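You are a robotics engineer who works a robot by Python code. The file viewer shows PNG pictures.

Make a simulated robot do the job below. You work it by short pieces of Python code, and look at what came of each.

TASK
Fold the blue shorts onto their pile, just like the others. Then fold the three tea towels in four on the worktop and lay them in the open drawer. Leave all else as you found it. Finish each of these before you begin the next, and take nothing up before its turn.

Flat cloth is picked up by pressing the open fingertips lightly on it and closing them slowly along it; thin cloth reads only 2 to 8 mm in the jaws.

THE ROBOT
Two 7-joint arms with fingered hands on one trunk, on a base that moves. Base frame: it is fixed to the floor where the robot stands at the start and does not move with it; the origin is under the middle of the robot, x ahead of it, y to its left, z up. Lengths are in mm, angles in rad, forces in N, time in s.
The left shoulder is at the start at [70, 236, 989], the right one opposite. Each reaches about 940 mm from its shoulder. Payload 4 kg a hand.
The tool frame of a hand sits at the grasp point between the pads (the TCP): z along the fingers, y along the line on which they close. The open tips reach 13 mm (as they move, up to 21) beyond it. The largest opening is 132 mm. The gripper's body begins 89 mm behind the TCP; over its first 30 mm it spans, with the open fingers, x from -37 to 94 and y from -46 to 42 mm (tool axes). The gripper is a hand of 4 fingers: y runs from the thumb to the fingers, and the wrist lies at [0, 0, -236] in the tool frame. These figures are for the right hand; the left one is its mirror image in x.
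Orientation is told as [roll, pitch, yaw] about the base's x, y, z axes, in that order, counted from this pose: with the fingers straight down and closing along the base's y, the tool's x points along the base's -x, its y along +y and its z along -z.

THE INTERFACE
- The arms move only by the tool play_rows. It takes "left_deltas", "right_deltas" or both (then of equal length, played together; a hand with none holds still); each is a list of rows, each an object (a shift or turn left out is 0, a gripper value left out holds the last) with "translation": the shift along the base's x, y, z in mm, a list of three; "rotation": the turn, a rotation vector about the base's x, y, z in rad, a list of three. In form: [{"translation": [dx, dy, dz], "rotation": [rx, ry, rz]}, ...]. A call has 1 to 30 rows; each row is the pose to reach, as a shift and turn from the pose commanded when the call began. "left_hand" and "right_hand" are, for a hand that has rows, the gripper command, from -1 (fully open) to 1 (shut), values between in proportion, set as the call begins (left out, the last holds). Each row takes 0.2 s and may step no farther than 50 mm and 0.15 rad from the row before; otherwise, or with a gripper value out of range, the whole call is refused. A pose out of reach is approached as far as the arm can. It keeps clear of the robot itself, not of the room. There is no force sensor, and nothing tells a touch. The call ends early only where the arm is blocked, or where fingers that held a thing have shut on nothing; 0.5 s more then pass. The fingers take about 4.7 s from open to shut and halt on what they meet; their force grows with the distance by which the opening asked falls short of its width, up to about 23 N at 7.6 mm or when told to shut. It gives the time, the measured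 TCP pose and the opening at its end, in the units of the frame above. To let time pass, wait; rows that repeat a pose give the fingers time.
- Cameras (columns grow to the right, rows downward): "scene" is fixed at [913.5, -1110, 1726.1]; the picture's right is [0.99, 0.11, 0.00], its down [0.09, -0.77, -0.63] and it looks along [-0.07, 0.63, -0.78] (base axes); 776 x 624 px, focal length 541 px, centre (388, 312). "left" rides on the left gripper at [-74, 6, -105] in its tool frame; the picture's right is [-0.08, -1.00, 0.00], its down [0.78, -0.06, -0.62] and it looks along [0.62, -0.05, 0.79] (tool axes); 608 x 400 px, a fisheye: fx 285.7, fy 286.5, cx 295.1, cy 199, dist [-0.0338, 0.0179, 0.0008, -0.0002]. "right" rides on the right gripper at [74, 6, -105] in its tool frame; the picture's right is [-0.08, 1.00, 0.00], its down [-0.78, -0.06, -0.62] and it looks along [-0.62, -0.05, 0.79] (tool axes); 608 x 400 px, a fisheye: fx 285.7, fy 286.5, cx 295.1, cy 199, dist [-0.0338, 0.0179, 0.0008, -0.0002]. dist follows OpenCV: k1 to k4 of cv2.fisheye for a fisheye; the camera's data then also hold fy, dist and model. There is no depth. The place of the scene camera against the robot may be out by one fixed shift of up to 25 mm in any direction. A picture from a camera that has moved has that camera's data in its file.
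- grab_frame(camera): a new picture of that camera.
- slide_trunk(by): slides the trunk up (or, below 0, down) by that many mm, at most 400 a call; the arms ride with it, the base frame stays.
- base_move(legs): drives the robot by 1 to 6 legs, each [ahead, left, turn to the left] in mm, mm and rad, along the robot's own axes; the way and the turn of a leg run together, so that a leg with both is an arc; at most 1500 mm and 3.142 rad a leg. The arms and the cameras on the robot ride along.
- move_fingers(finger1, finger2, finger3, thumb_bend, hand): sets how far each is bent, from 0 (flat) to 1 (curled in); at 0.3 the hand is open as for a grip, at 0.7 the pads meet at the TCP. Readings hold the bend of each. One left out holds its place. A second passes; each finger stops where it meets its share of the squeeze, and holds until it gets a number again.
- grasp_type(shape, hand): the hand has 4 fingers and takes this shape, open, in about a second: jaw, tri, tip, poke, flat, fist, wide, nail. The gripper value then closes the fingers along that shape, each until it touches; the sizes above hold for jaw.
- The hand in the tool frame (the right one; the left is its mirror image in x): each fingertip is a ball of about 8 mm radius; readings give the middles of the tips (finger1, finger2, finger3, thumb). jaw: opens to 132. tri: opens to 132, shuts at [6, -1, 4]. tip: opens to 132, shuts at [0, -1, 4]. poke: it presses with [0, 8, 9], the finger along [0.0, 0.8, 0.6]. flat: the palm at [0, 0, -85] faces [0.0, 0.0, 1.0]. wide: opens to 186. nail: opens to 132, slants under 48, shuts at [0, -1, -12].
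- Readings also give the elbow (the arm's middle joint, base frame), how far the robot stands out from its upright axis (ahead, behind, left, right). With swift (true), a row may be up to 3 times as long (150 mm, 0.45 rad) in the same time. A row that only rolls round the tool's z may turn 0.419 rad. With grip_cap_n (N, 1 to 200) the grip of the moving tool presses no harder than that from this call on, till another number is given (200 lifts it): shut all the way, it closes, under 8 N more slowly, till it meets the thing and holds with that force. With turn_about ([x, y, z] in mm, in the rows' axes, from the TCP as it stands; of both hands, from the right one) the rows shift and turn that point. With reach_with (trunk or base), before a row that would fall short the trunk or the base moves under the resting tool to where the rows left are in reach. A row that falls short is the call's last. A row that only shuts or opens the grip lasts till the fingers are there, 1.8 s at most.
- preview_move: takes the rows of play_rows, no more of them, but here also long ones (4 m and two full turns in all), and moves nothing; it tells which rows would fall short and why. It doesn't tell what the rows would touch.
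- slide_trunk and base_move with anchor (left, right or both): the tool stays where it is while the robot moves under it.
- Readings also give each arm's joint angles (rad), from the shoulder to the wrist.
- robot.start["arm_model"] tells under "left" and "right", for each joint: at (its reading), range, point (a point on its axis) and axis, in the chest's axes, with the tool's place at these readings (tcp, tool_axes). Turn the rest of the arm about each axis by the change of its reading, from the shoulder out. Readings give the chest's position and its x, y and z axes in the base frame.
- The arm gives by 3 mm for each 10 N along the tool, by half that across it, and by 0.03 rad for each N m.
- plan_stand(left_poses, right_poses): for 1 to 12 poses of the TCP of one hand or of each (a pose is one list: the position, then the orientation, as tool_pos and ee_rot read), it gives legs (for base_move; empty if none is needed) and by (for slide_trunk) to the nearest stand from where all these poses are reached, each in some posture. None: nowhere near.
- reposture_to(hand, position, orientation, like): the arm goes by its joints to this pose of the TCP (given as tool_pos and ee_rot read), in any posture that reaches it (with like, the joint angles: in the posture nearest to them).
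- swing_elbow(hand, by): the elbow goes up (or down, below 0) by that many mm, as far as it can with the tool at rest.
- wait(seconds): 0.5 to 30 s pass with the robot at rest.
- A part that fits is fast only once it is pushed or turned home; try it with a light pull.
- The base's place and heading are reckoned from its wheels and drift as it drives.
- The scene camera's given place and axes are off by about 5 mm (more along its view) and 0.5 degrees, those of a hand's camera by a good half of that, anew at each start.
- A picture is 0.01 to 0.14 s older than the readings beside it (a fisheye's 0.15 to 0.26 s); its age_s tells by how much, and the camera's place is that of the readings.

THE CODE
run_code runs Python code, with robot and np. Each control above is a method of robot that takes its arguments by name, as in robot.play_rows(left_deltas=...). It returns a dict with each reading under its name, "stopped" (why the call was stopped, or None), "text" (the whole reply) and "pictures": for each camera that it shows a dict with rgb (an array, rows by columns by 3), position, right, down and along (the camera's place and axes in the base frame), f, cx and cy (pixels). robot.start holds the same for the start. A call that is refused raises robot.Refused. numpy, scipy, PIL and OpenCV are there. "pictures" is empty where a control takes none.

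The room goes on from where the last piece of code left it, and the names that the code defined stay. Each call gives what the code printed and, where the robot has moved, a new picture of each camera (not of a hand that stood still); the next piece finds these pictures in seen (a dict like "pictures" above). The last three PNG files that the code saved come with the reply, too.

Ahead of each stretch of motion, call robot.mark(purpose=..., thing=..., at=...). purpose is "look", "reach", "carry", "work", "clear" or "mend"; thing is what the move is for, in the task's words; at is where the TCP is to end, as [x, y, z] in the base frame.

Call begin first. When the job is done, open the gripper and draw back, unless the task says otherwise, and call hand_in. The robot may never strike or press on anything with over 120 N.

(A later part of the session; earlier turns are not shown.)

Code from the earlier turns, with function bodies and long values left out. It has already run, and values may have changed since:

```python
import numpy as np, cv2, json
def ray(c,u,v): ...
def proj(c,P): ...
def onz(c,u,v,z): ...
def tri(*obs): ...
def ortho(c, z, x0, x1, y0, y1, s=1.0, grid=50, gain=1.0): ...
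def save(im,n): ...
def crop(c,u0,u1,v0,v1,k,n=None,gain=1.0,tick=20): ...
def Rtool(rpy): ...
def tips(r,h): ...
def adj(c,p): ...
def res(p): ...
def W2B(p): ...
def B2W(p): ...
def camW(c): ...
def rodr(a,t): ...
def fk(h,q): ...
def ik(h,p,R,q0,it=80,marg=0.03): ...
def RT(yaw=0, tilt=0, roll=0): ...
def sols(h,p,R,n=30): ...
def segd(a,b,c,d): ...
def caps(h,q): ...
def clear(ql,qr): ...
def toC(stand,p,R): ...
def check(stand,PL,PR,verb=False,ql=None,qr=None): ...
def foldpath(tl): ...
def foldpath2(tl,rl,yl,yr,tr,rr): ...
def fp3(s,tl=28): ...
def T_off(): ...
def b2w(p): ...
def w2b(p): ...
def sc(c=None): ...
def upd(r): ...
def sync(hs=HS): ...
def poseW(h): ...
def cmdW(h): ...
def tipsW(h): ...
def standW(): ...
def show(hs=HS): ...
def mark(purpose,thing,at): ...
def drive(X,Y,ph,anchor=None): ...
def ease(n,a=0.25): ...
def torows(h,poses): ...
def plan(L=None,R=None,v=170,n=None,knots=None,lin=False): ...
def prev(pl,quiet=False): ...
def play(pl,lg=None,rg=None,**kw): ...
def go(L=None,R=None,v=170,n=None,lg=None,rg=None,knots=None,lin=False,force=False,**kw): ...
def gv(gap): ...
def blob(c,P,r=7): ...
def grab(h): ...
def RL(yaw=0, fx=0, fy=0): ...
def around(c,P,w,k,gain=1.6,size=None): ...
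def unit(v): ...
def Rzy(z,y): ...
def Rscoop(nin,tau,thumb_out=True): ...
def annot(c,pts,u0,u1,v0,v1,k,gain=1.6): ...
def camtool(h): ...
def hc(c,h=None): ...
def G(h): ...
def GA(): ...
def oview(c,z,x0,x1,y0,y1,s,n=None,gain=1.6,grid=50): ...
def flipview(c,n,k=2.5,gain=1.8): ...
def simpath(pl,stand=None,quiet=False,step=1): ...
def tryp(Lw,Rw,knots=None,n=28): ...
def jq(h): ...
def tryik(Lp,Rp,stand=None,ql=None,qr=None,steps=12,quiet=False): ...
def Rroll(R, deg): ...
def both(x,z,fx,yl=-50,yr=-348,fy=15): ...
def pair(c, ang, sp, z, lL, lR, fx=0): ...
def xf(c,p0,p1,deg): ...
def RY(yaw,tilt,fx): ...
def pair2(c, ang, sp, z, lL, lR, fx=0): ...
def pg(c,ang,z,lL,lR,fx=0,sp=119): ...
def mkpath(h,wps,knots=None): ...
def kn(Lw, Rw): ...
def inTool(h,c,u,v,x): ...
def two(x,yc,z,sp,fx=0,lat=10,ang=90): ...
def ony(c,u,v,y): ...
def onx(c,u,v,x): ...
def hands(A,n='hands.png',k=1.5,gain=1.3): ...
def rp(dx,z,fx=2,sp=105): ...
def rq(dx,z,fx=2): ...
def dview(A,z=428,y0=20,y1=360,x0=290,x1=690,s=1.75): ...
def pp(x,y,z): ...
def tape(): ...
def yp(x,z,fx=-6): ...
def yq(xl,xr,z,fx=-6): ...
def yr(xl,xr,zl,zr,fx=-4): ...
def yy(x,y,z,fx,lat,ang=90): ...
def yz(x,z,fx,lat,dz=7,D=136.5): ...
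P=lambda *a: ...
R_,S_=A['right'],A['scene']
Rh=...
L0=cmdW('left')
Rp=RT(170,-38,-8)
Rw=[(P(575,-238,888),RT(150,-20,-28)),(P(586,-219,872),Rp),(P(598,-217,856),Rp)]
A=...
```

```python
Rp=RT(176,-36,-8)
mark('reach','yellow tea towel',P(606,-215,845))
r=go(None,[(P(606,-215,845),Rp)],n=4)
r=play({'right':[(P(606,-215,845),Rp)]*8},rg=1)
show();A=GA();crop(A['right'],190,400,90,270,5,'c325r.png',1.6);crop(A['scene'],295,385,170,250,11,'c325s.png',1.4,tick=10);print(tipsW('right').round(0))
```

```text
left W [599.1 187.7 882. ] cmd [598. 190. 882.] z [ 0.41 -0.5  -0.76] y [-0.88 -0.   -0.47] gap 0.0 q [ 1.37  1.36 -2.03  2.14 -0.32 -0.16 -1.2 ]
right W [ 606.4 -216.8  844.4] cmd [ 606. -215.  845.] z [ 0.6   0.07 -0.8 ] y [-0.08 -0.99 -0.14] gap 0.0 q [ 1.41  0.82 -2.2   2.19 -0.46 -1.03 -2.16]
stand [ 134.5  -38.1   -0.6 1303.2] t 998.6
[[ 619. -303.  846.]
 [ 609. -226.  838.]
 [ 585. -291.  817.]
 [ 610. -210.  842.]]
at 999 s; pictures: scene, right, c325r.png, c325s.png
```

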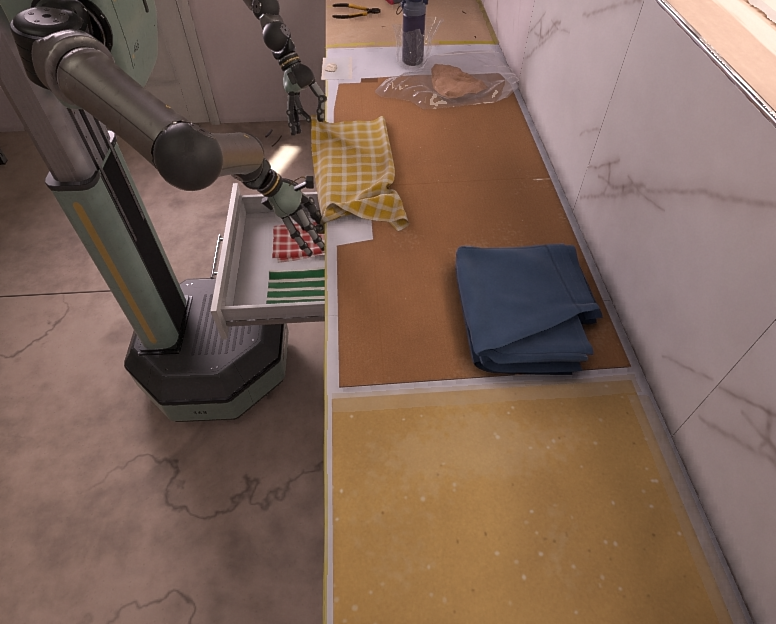

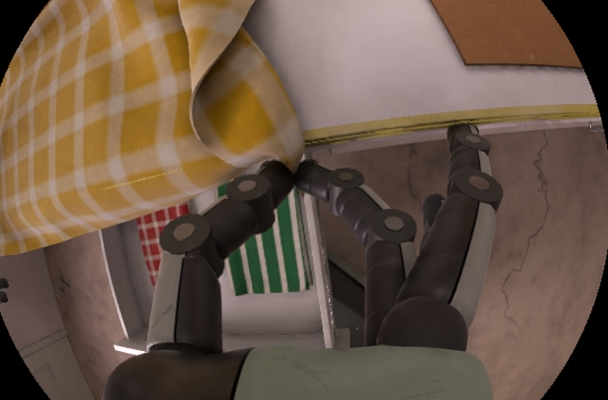

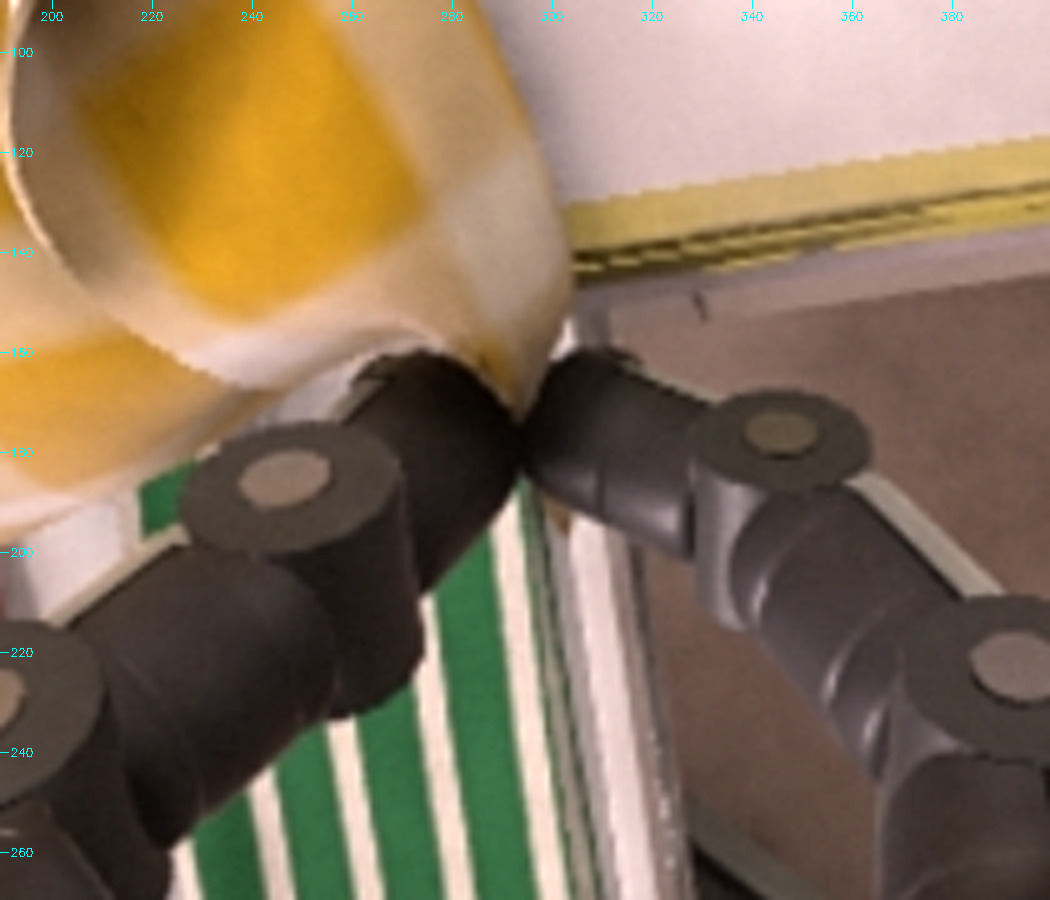

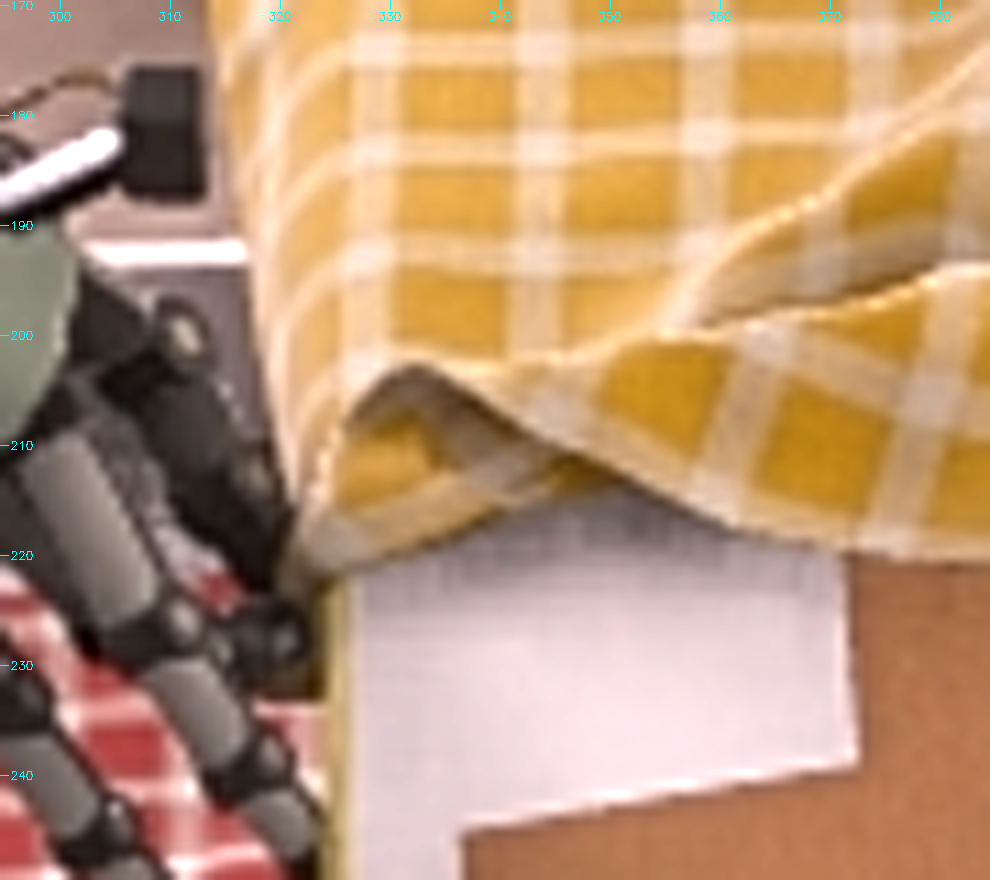

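```python
Rw=[(P(600,-219,872),RT(174,-33,-8)),(P(602,-232,915),RT(170,-28,-10))]
Lw=[(P(599,191,895),RY(90,-30,28)),(P(602,192,915),RY(90,-30,27))]
mark('mend','yellow tea towel',Rw[-1][0])
r=go(Lw,Rw,v=80,knots=kn(Lw,Rw))
show();A=GA();crop(A['right'],190,400,90,270,5,'c326r.png',1.6);crop(A['scene'],295,385,160,240,11,'c326s.png',1.4,tick=10)
```

```text
left W [603.9 189.5 914.7] cmd [602. 192. 915.] z [ 0.39 -0.5  -0.77] y [-0.89 -0.   -0.45] gap 0.0 q [ 1.44  1.4  -1.97  2.18 -0.44 -0.14 -1.13]
right W [ 603.6 -233.1  915. ] cmd [ 602. -232.  915.] z [ 0.49  0.07 -0.87] y [-0.17 -0.97 -0.17] gap 0.0 q [ 1.57  0.88 -2.    2.3  -1.01 -0.76 -1.69]
stand [ 134.5  -38.1   -0.6 1303.1] t 1000.2
at 1001 s; pictures: scene, right, left, c326r.png, c326s.png
```

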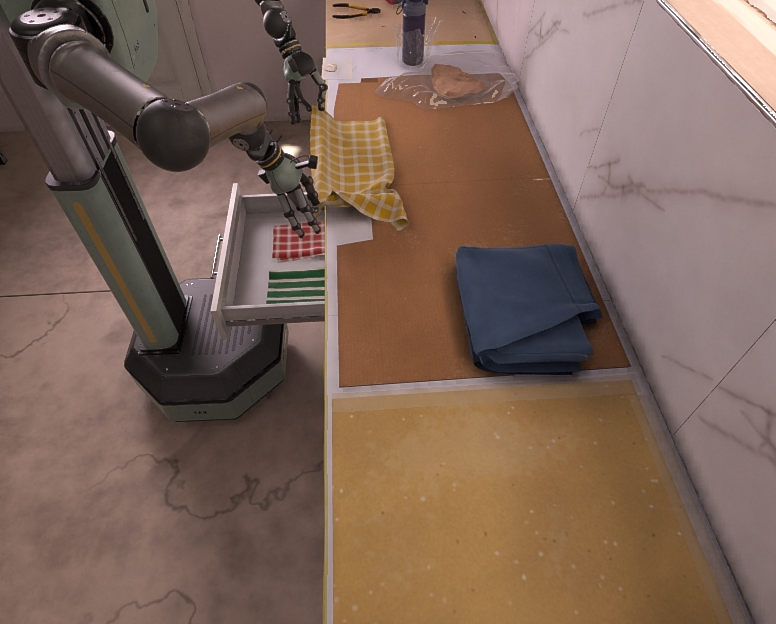

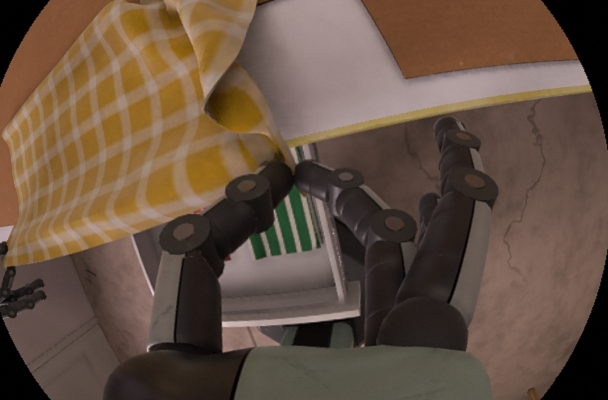

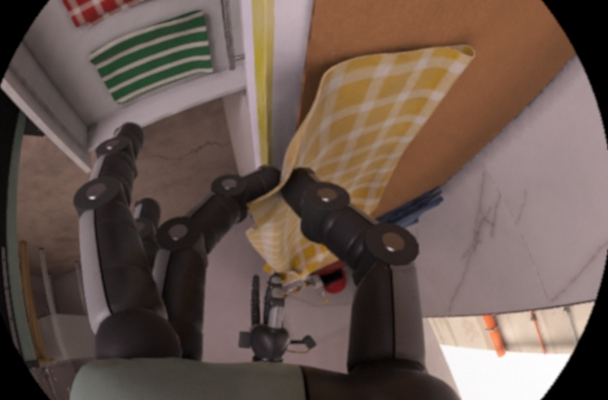

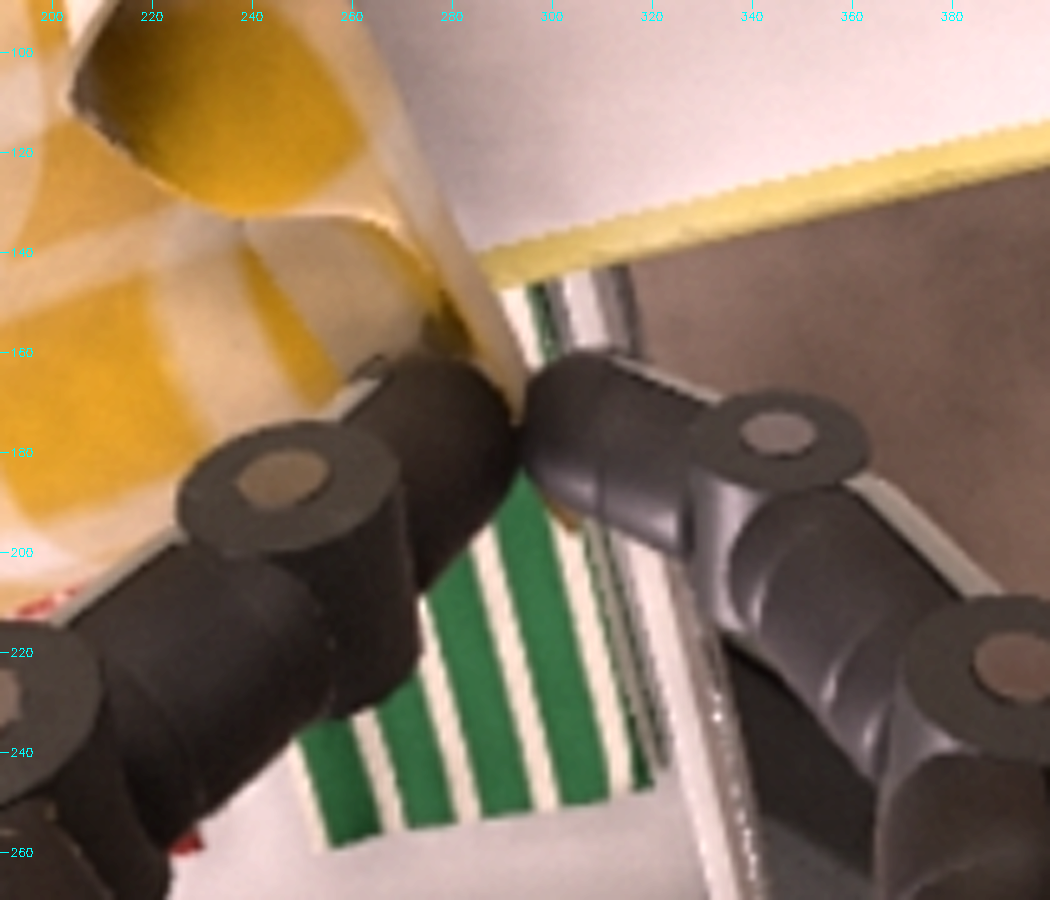

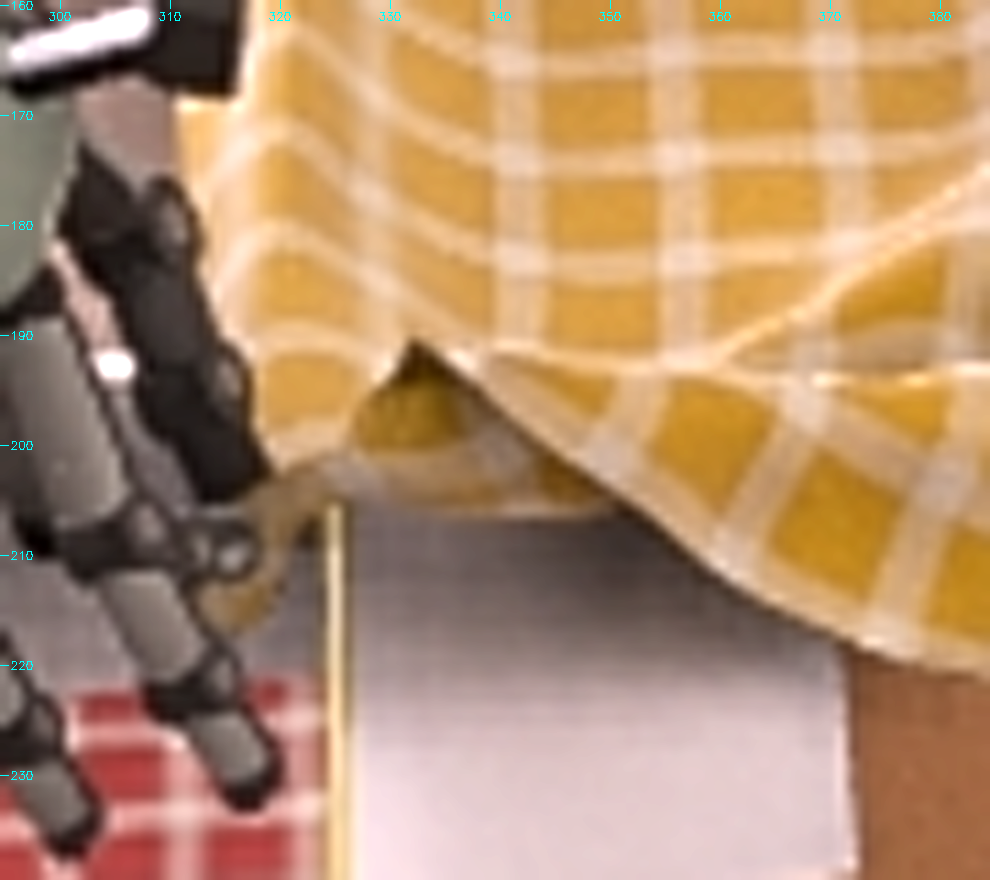

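```python
Lw=[(P(625,192,1010),RY(90,-28,24)),(P(650,192,1130),RY(90,-26,22)),(P(640,192,1236),RY(90,-26,20))]
Rw=[(P(625,-238,1010),RL(168,20,14)),(P(650,-240,1130),RL(162,16,18)),(P(640,-241,1236),RL(158,16,20))]
if tryp(Lw,Rw,kn(Lw,Rw),18):
    mark('mend','yellow tea towel',Rw[-1][0])
    r=go(Lw,Rw,v=120,knots=kn(Lw,Rw))
    r=upd(robot.wait(seconds=0.5))
    show();A=GA();hands(A,'h327.png');crop(A['scene'],270,400,20,220,5,'c327s.png',1.2);
```

```text
n 18 every row is in reach
left W [ 641.8  189.7 1235.2] cmd [ 640.  192. 1236.] z [ 0.31 -0.44 -0.85] y [-0.94  0.   -0.34] gap 0.0 q [ 2.15  1.2  -1.6   2.07 -1.32  0.44 -0.59]
right W [ 641.3 -241.9 1235. ] cmd [ 640. -241. 1236.] z [ 0.27  0.33 -0.9 ] y [-0.36 -0.84 -0.42] gap 0.0 q [ 2.34  0.99 -1.83  2.05 -1.26  0.46 -1.53]
stand [ 134.5  -38.1   -0.6 1302.9] t 1005.6
at 1007 s; pictures: scene, right, left, h327.png, c327s.png
```

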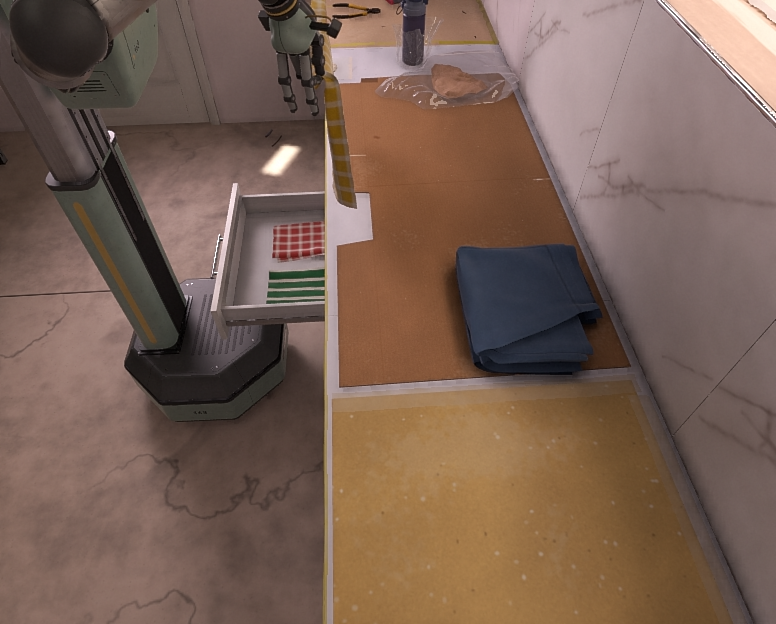

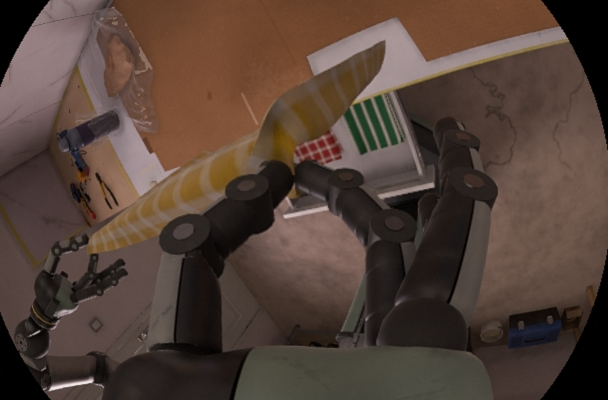

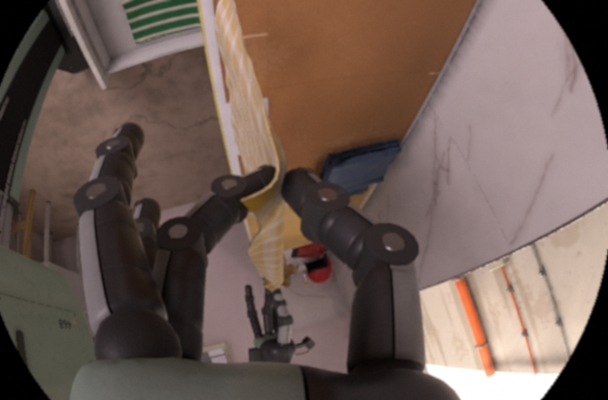

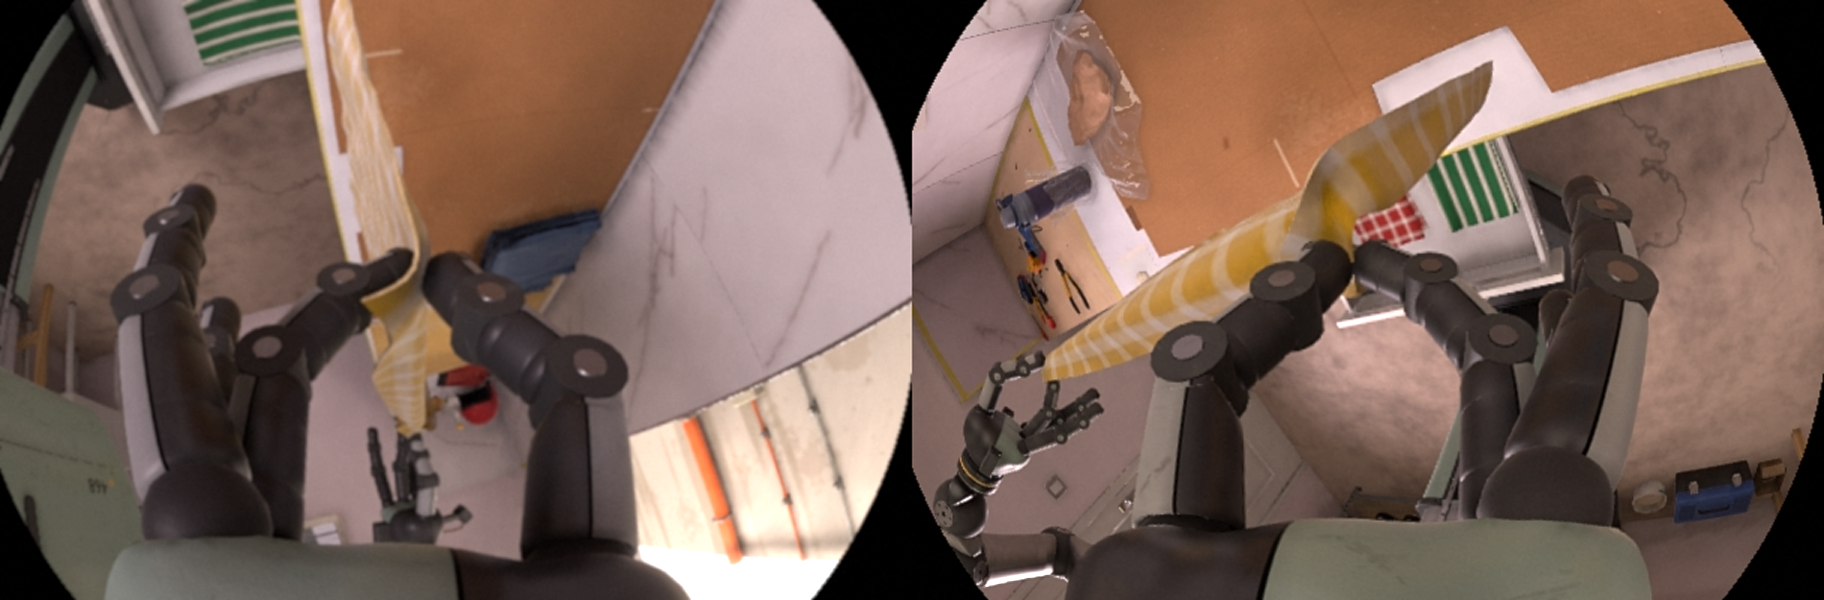

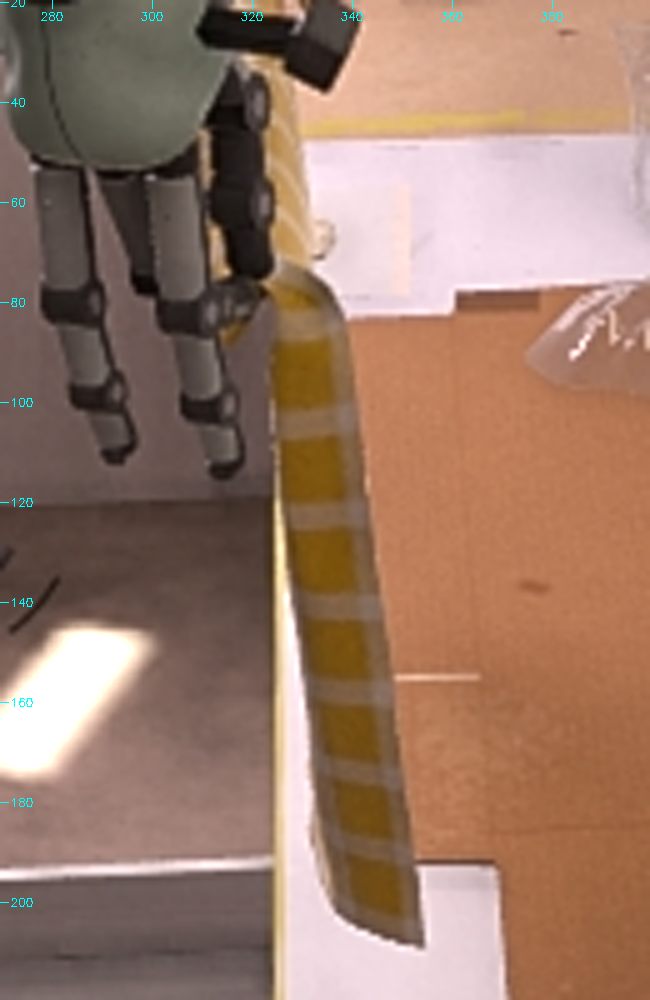

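```python
Lw=[(P(585,192,1232),RY(90,-27,15)),(P(553,192,1185),RY(90,-28,12)),(P(550,193,1110),RY(90,-30,10)),(P(585,193,1040),RY(90,-30,12)),(P(680,193,1005),RY(90,-30,12)),(P(790,193,990),RY(90,-28,15)),(P(905,193,985),RY(90,-26,27))]
Rw=[(P(585,-241,1232),RL(158,13,20)),(P(553,-241,1185),RL(158,11,20)),(P(550,-241,1110),RL(158,10,20)),(P(585,-241,1040),RL(158,10,20)),(P(680,-241,1005),RL(158,10,20)),(P(790,-241,990),RL(158,14,19)),(P(905,-241,985),RL(158,25,18))]
if tryp(Lw,Rw,kn(Lw,Rw),30):
    mark('work','yellow tea towel',Rw[-1][0])
    r=go(Lw,Rw,v=105,knots=kn(Lw,Rw),force=True)
    show();A=GA();hands(A,'h328.png');oview(A['scene'],857,580,1000,-320,260,2.2,'o328.png',1.3);
```

```text
n 30 every row is in reach
left W [907.5 190.7 984.6] cmd [905. 193. 985.] z [ 0.4  -0.44 -0.81] y [-0.89  0.   -0.45] gap 0.0 q [ 1.63  0.68 -1.94  1.12 -0.66  0.36 -1.04]
right W [ 906.5 -241.8  983.4] cmd [ 905. -241.  985.] z [ 0.42  0.28 -0.86] y [-0.34 -0.83 -0.44] gap 0.0 q [ 1.7   0.54 -2.02  1.16 -0.71  0.2  -1.93]
stand [ 134.5  -38.1   -0.6 1303. ] t 1016.0
at 1016 s; pictures: scene, right, left, h328.png, o328.png
```

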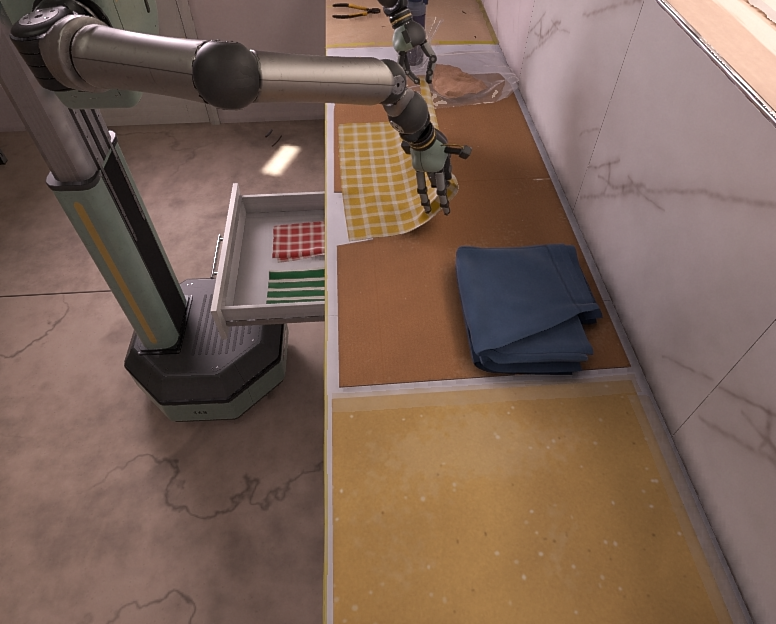

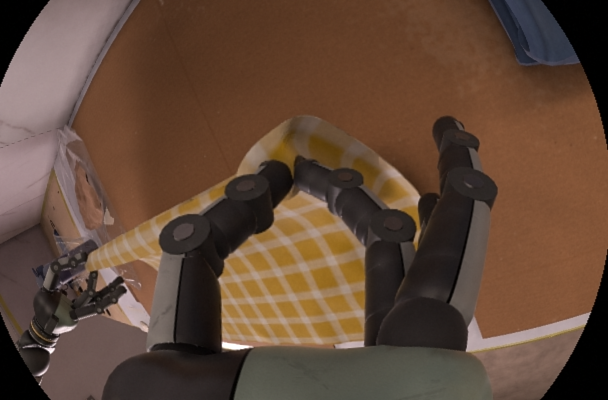

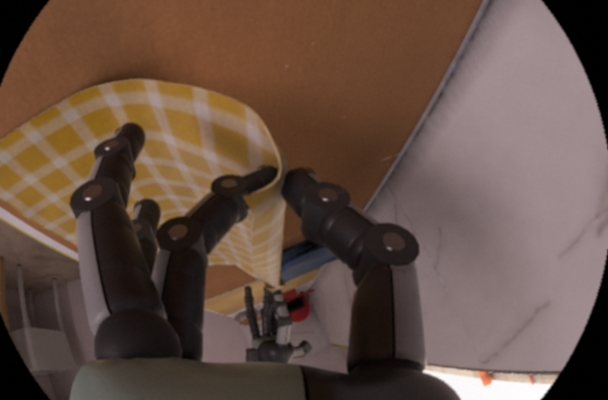

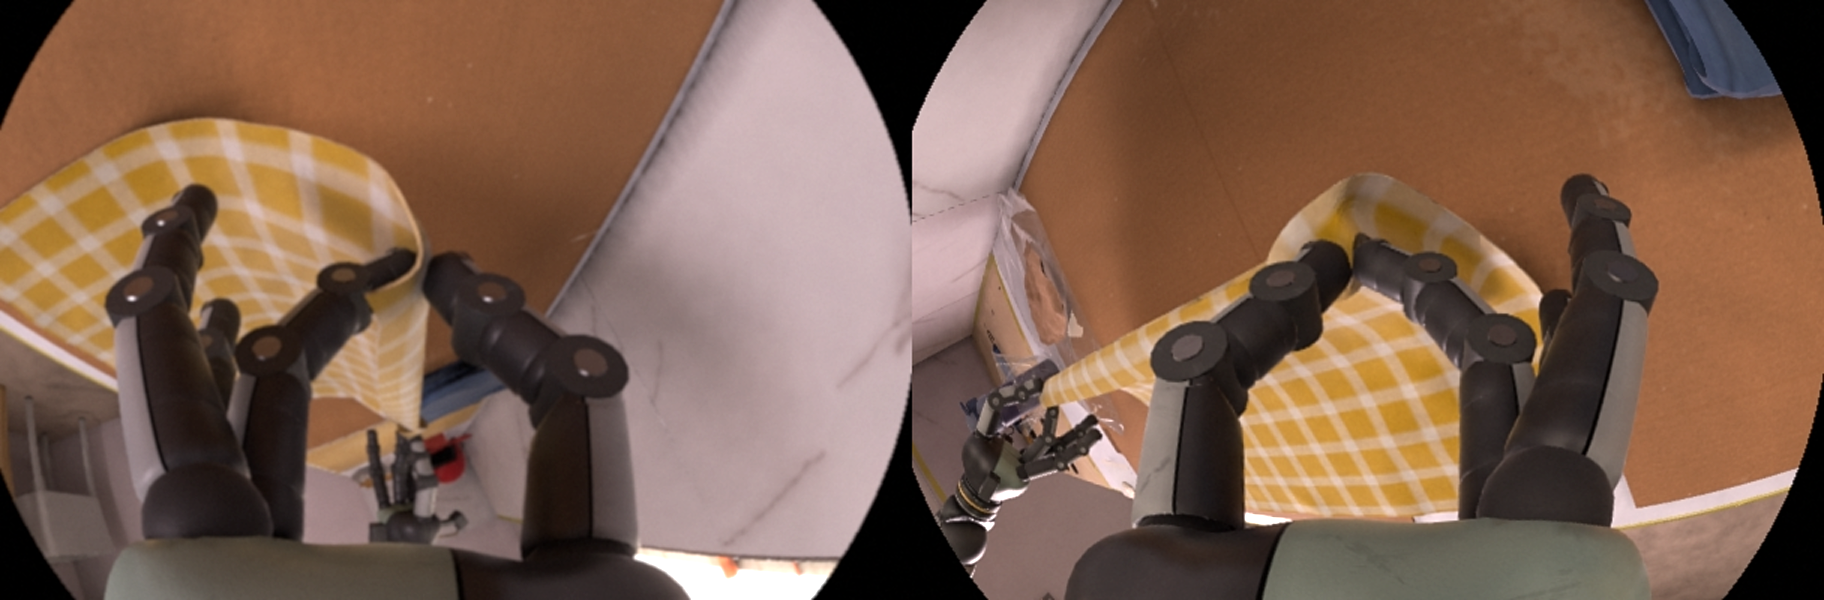

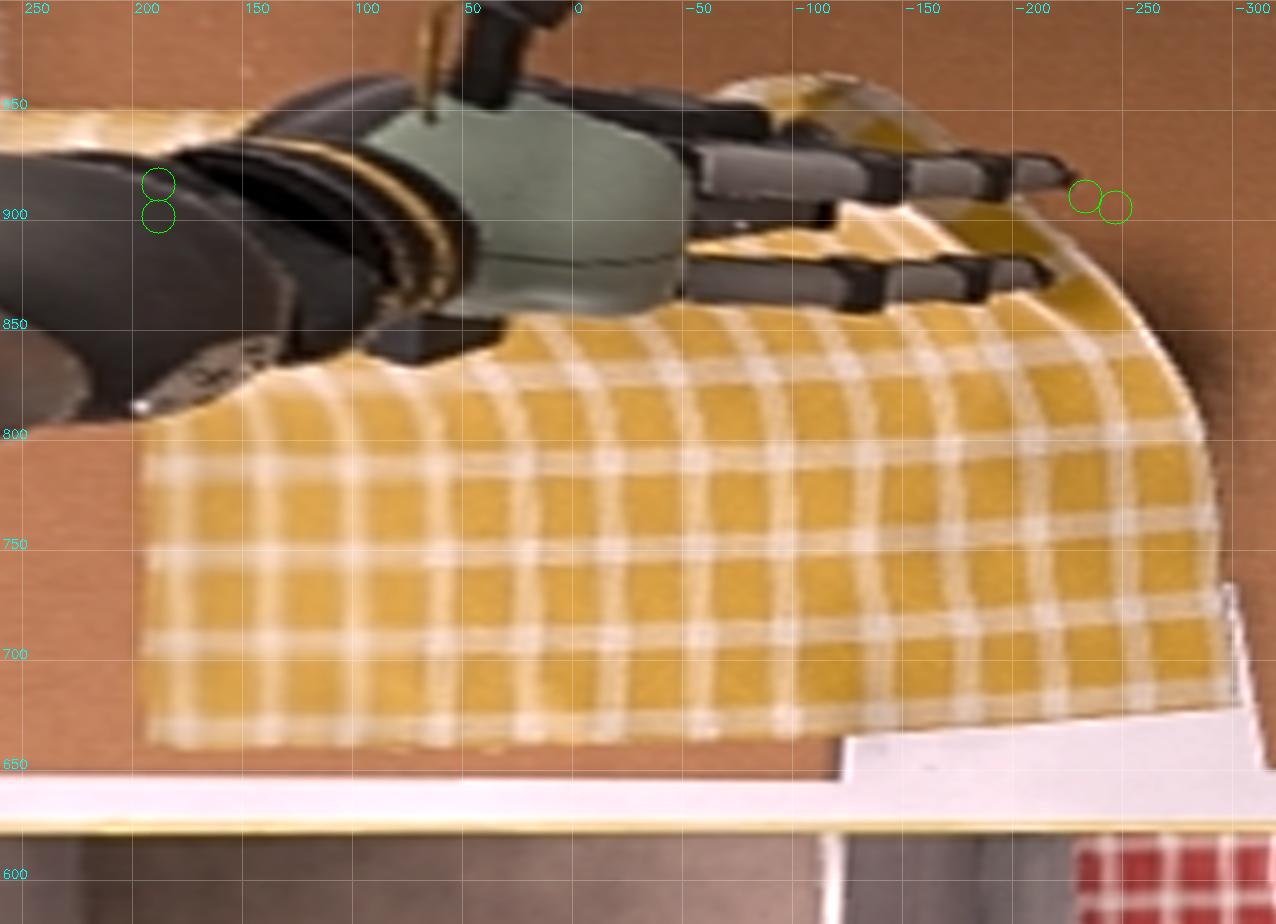

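```python
Lw=[(P(840,186,998),RY(90,-27,20)),(P(762,179,975),RY(90,-28,18)),(P(706,175,930),RY(90,-29,18)),(P(683,174,894),RY(90,-30,20))]
Rw=[(P(845,-251,998),RL(160,19,14)),(P(772,-260,975),RL(162,13,8)),(P(718,-266,930),RL(165,10,3)),(P(695,-268,893),RL(168,8,0))]
if tryp(Lw,Rw,kn(Lw,Rw),16):
    mark('work','yellow tea towel',Rw[-1][0])
    r=go(Lw,Rw,v=90,knots=kn(Lw,Rw))
    show();A=GA();hands(A,'h329.png');oview(A['scene'],860,600,900,-340,240,2.2,'o329.png',1.3);
    a=oview(A['left'],862,620,860,60,240,3.2,None,1.3,grid=20);b=oview(A['right'],862,620,860,-340,-160,3.2,None,1.7,grid=20);save(np.hstack([a,b]),'o329h.png')
```

```text
n 16 every row is in reach
left W [685.5 170.2 896.9] cmd [683. 174. 894.] z [ 0.29 -0.5  -0.82] y [-0.94  0.   -0.33] gap 0.0 q [ 1.49  1.1  -1.96  1.86 -0.56  0.04 -0.96]
right W [ 696.6 -266.8  892.3] cmd [ 695. -268.  893.] z [ 0.14  0.01 -0.99] y [-0.21 -0.98 -0.04] gap 0.0 q [ 1.74  0.64 -2.15  1.72 -1.   -0.05 -1.88]
stand [ 134.5  -38.1   -0.6 1303.2] t 1020.1
at 1020 s; pictures: scene, right, left, h329.png, o329.png, o329h.png
```

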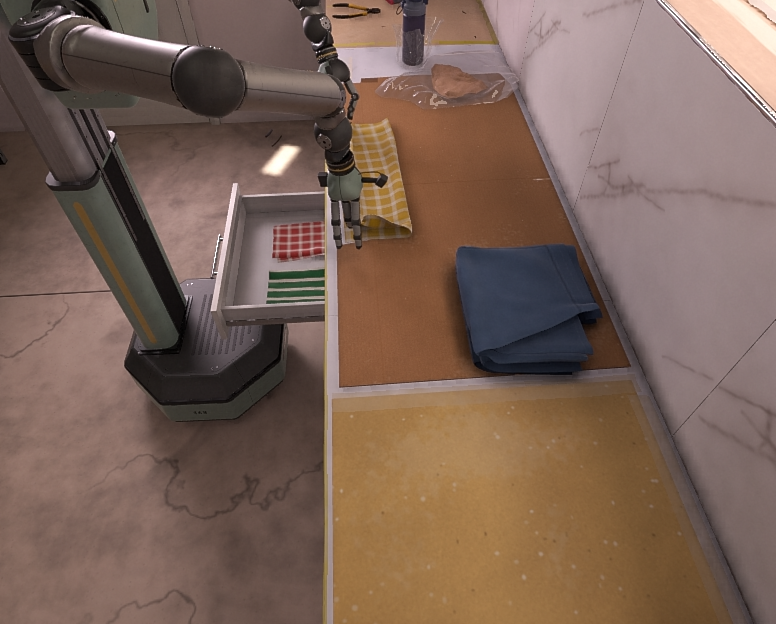

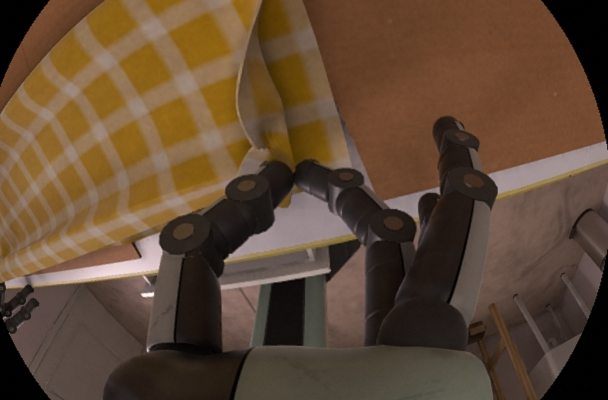

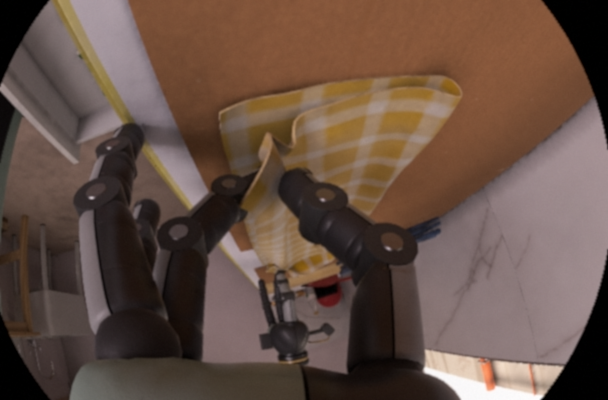

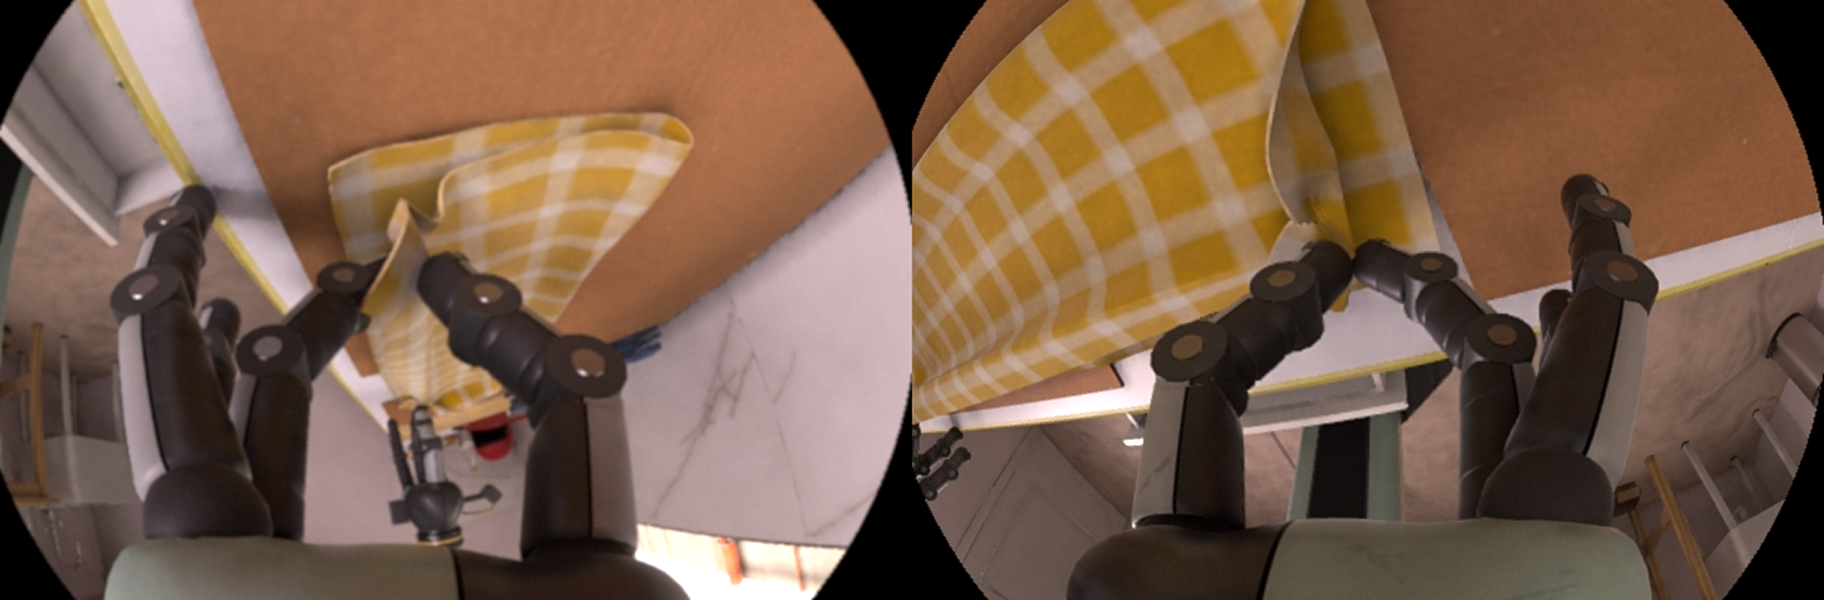

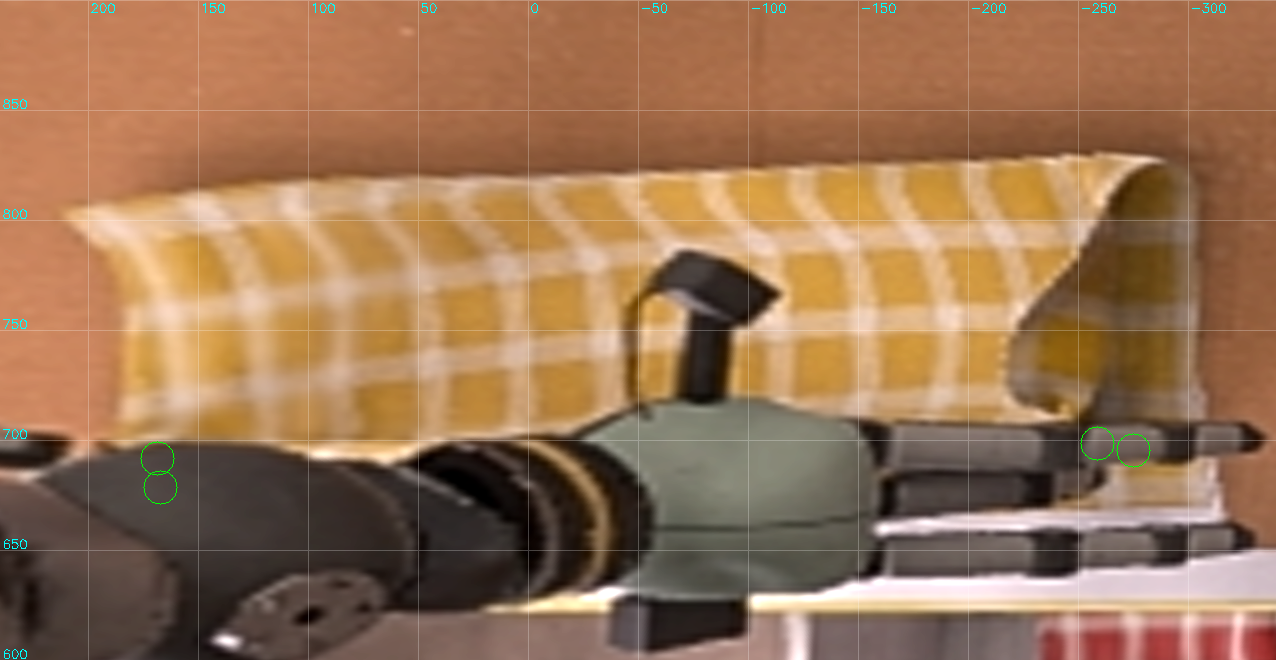

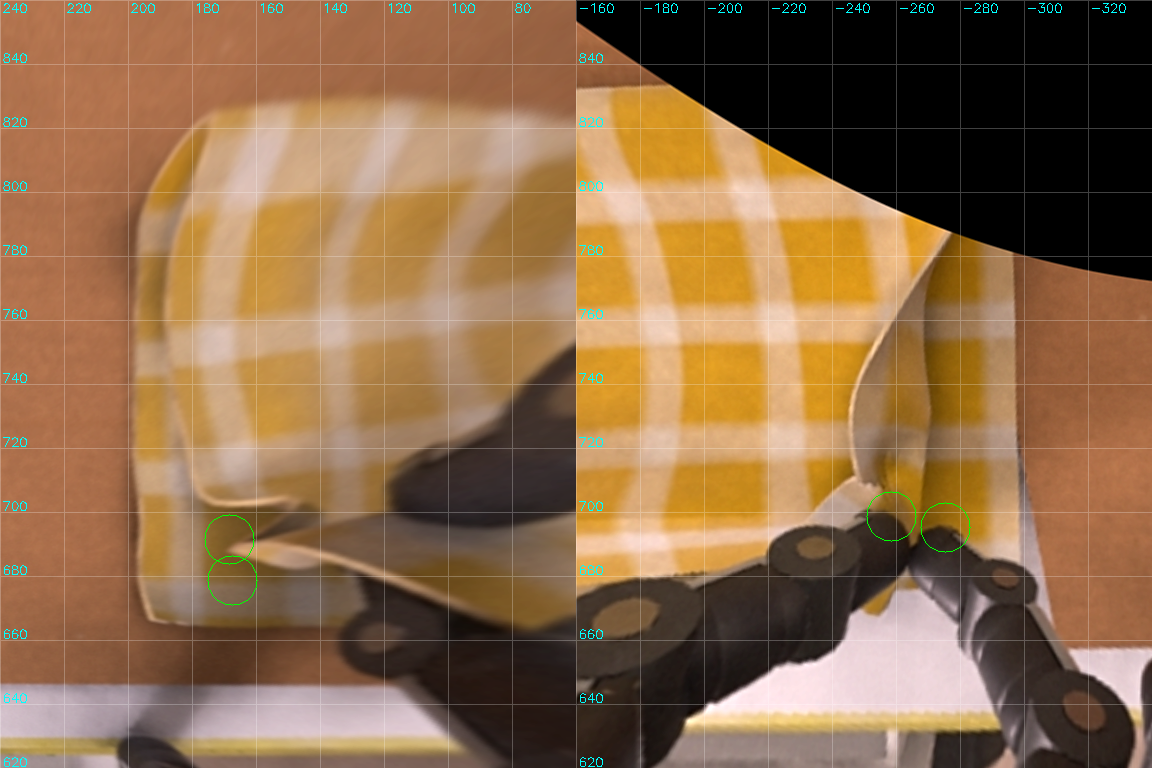

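```python
Lw=[(P(686,177,885),RY(90,-28,24))];Rw=[(P(698,-262,881),RL(170,8,0))]
mark('work','yellow tea towel',Rw[-1][0])
r=go(Lw,Rw,n=4)
print(tipsW('left').round(0))
mark('clear','yellow tea towel',P(680,-280,950))
r=play({'left':[Lw[0]]*5,'right':[Rw[0]]*5},lg=gv(30),rg=gv(34))
Lw=[(P(668,190,893),RY(90,-28,24)),(P(650,200,925),RY(90,-26,22)),(P(655,185,985),RY(95,-22,16))]
Rw=[(P(692,-266,900),RL(170,8,0)),(P(685,-270,935),RL(168,8,2)),(P(690,-255,990),RL(165,8,6))]
r=go(Lw,Rw,v=110,knots=kn(Lw,Rw))
show();A=GA();hands(A,'h330.png');oview(A['scene'],860,600,900,-340,240,2.2,'o330.png',1.3);
a=oview(A['left'],860,620,860,0,240,3,None,1.3,grid=20);b=oview(A['right'],860,620,860,-340,-100,3,None,1.7,grid=20);save(np.hstack([a,b]),'o330h.png')
```

```text
[[619. 189. 856.]
 [682. 167. 888.]
 [614. 148. 876.]
 [695. 169. 897.]]
left W [656.6 182.4 984. ] cmd [655. 185. 985.] z [ 0.28 -0.37 -0.88] y [-0.96 -0.08 -0.27] gap 30.8 q [ 1.72  1.18 -1.88  2.09 -0.9  -0.04 -0.65]
right W [ 691.1 -256.5  988.9] cmd [ 690. -255.  990.] z [ 0.14  0.1  -0.98] y [-0.25 -0.96 -0.14] gap 35.1 q [ 1.9   0.74 -2.04  1.84 -1.11  0.09 -1.81]
stand [ 134.5  -38.1   -0.6 1302.9] t 1025.7
at 1026 s; pictures: scene, right, left, h330.png, o330.png, o330h.png
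```

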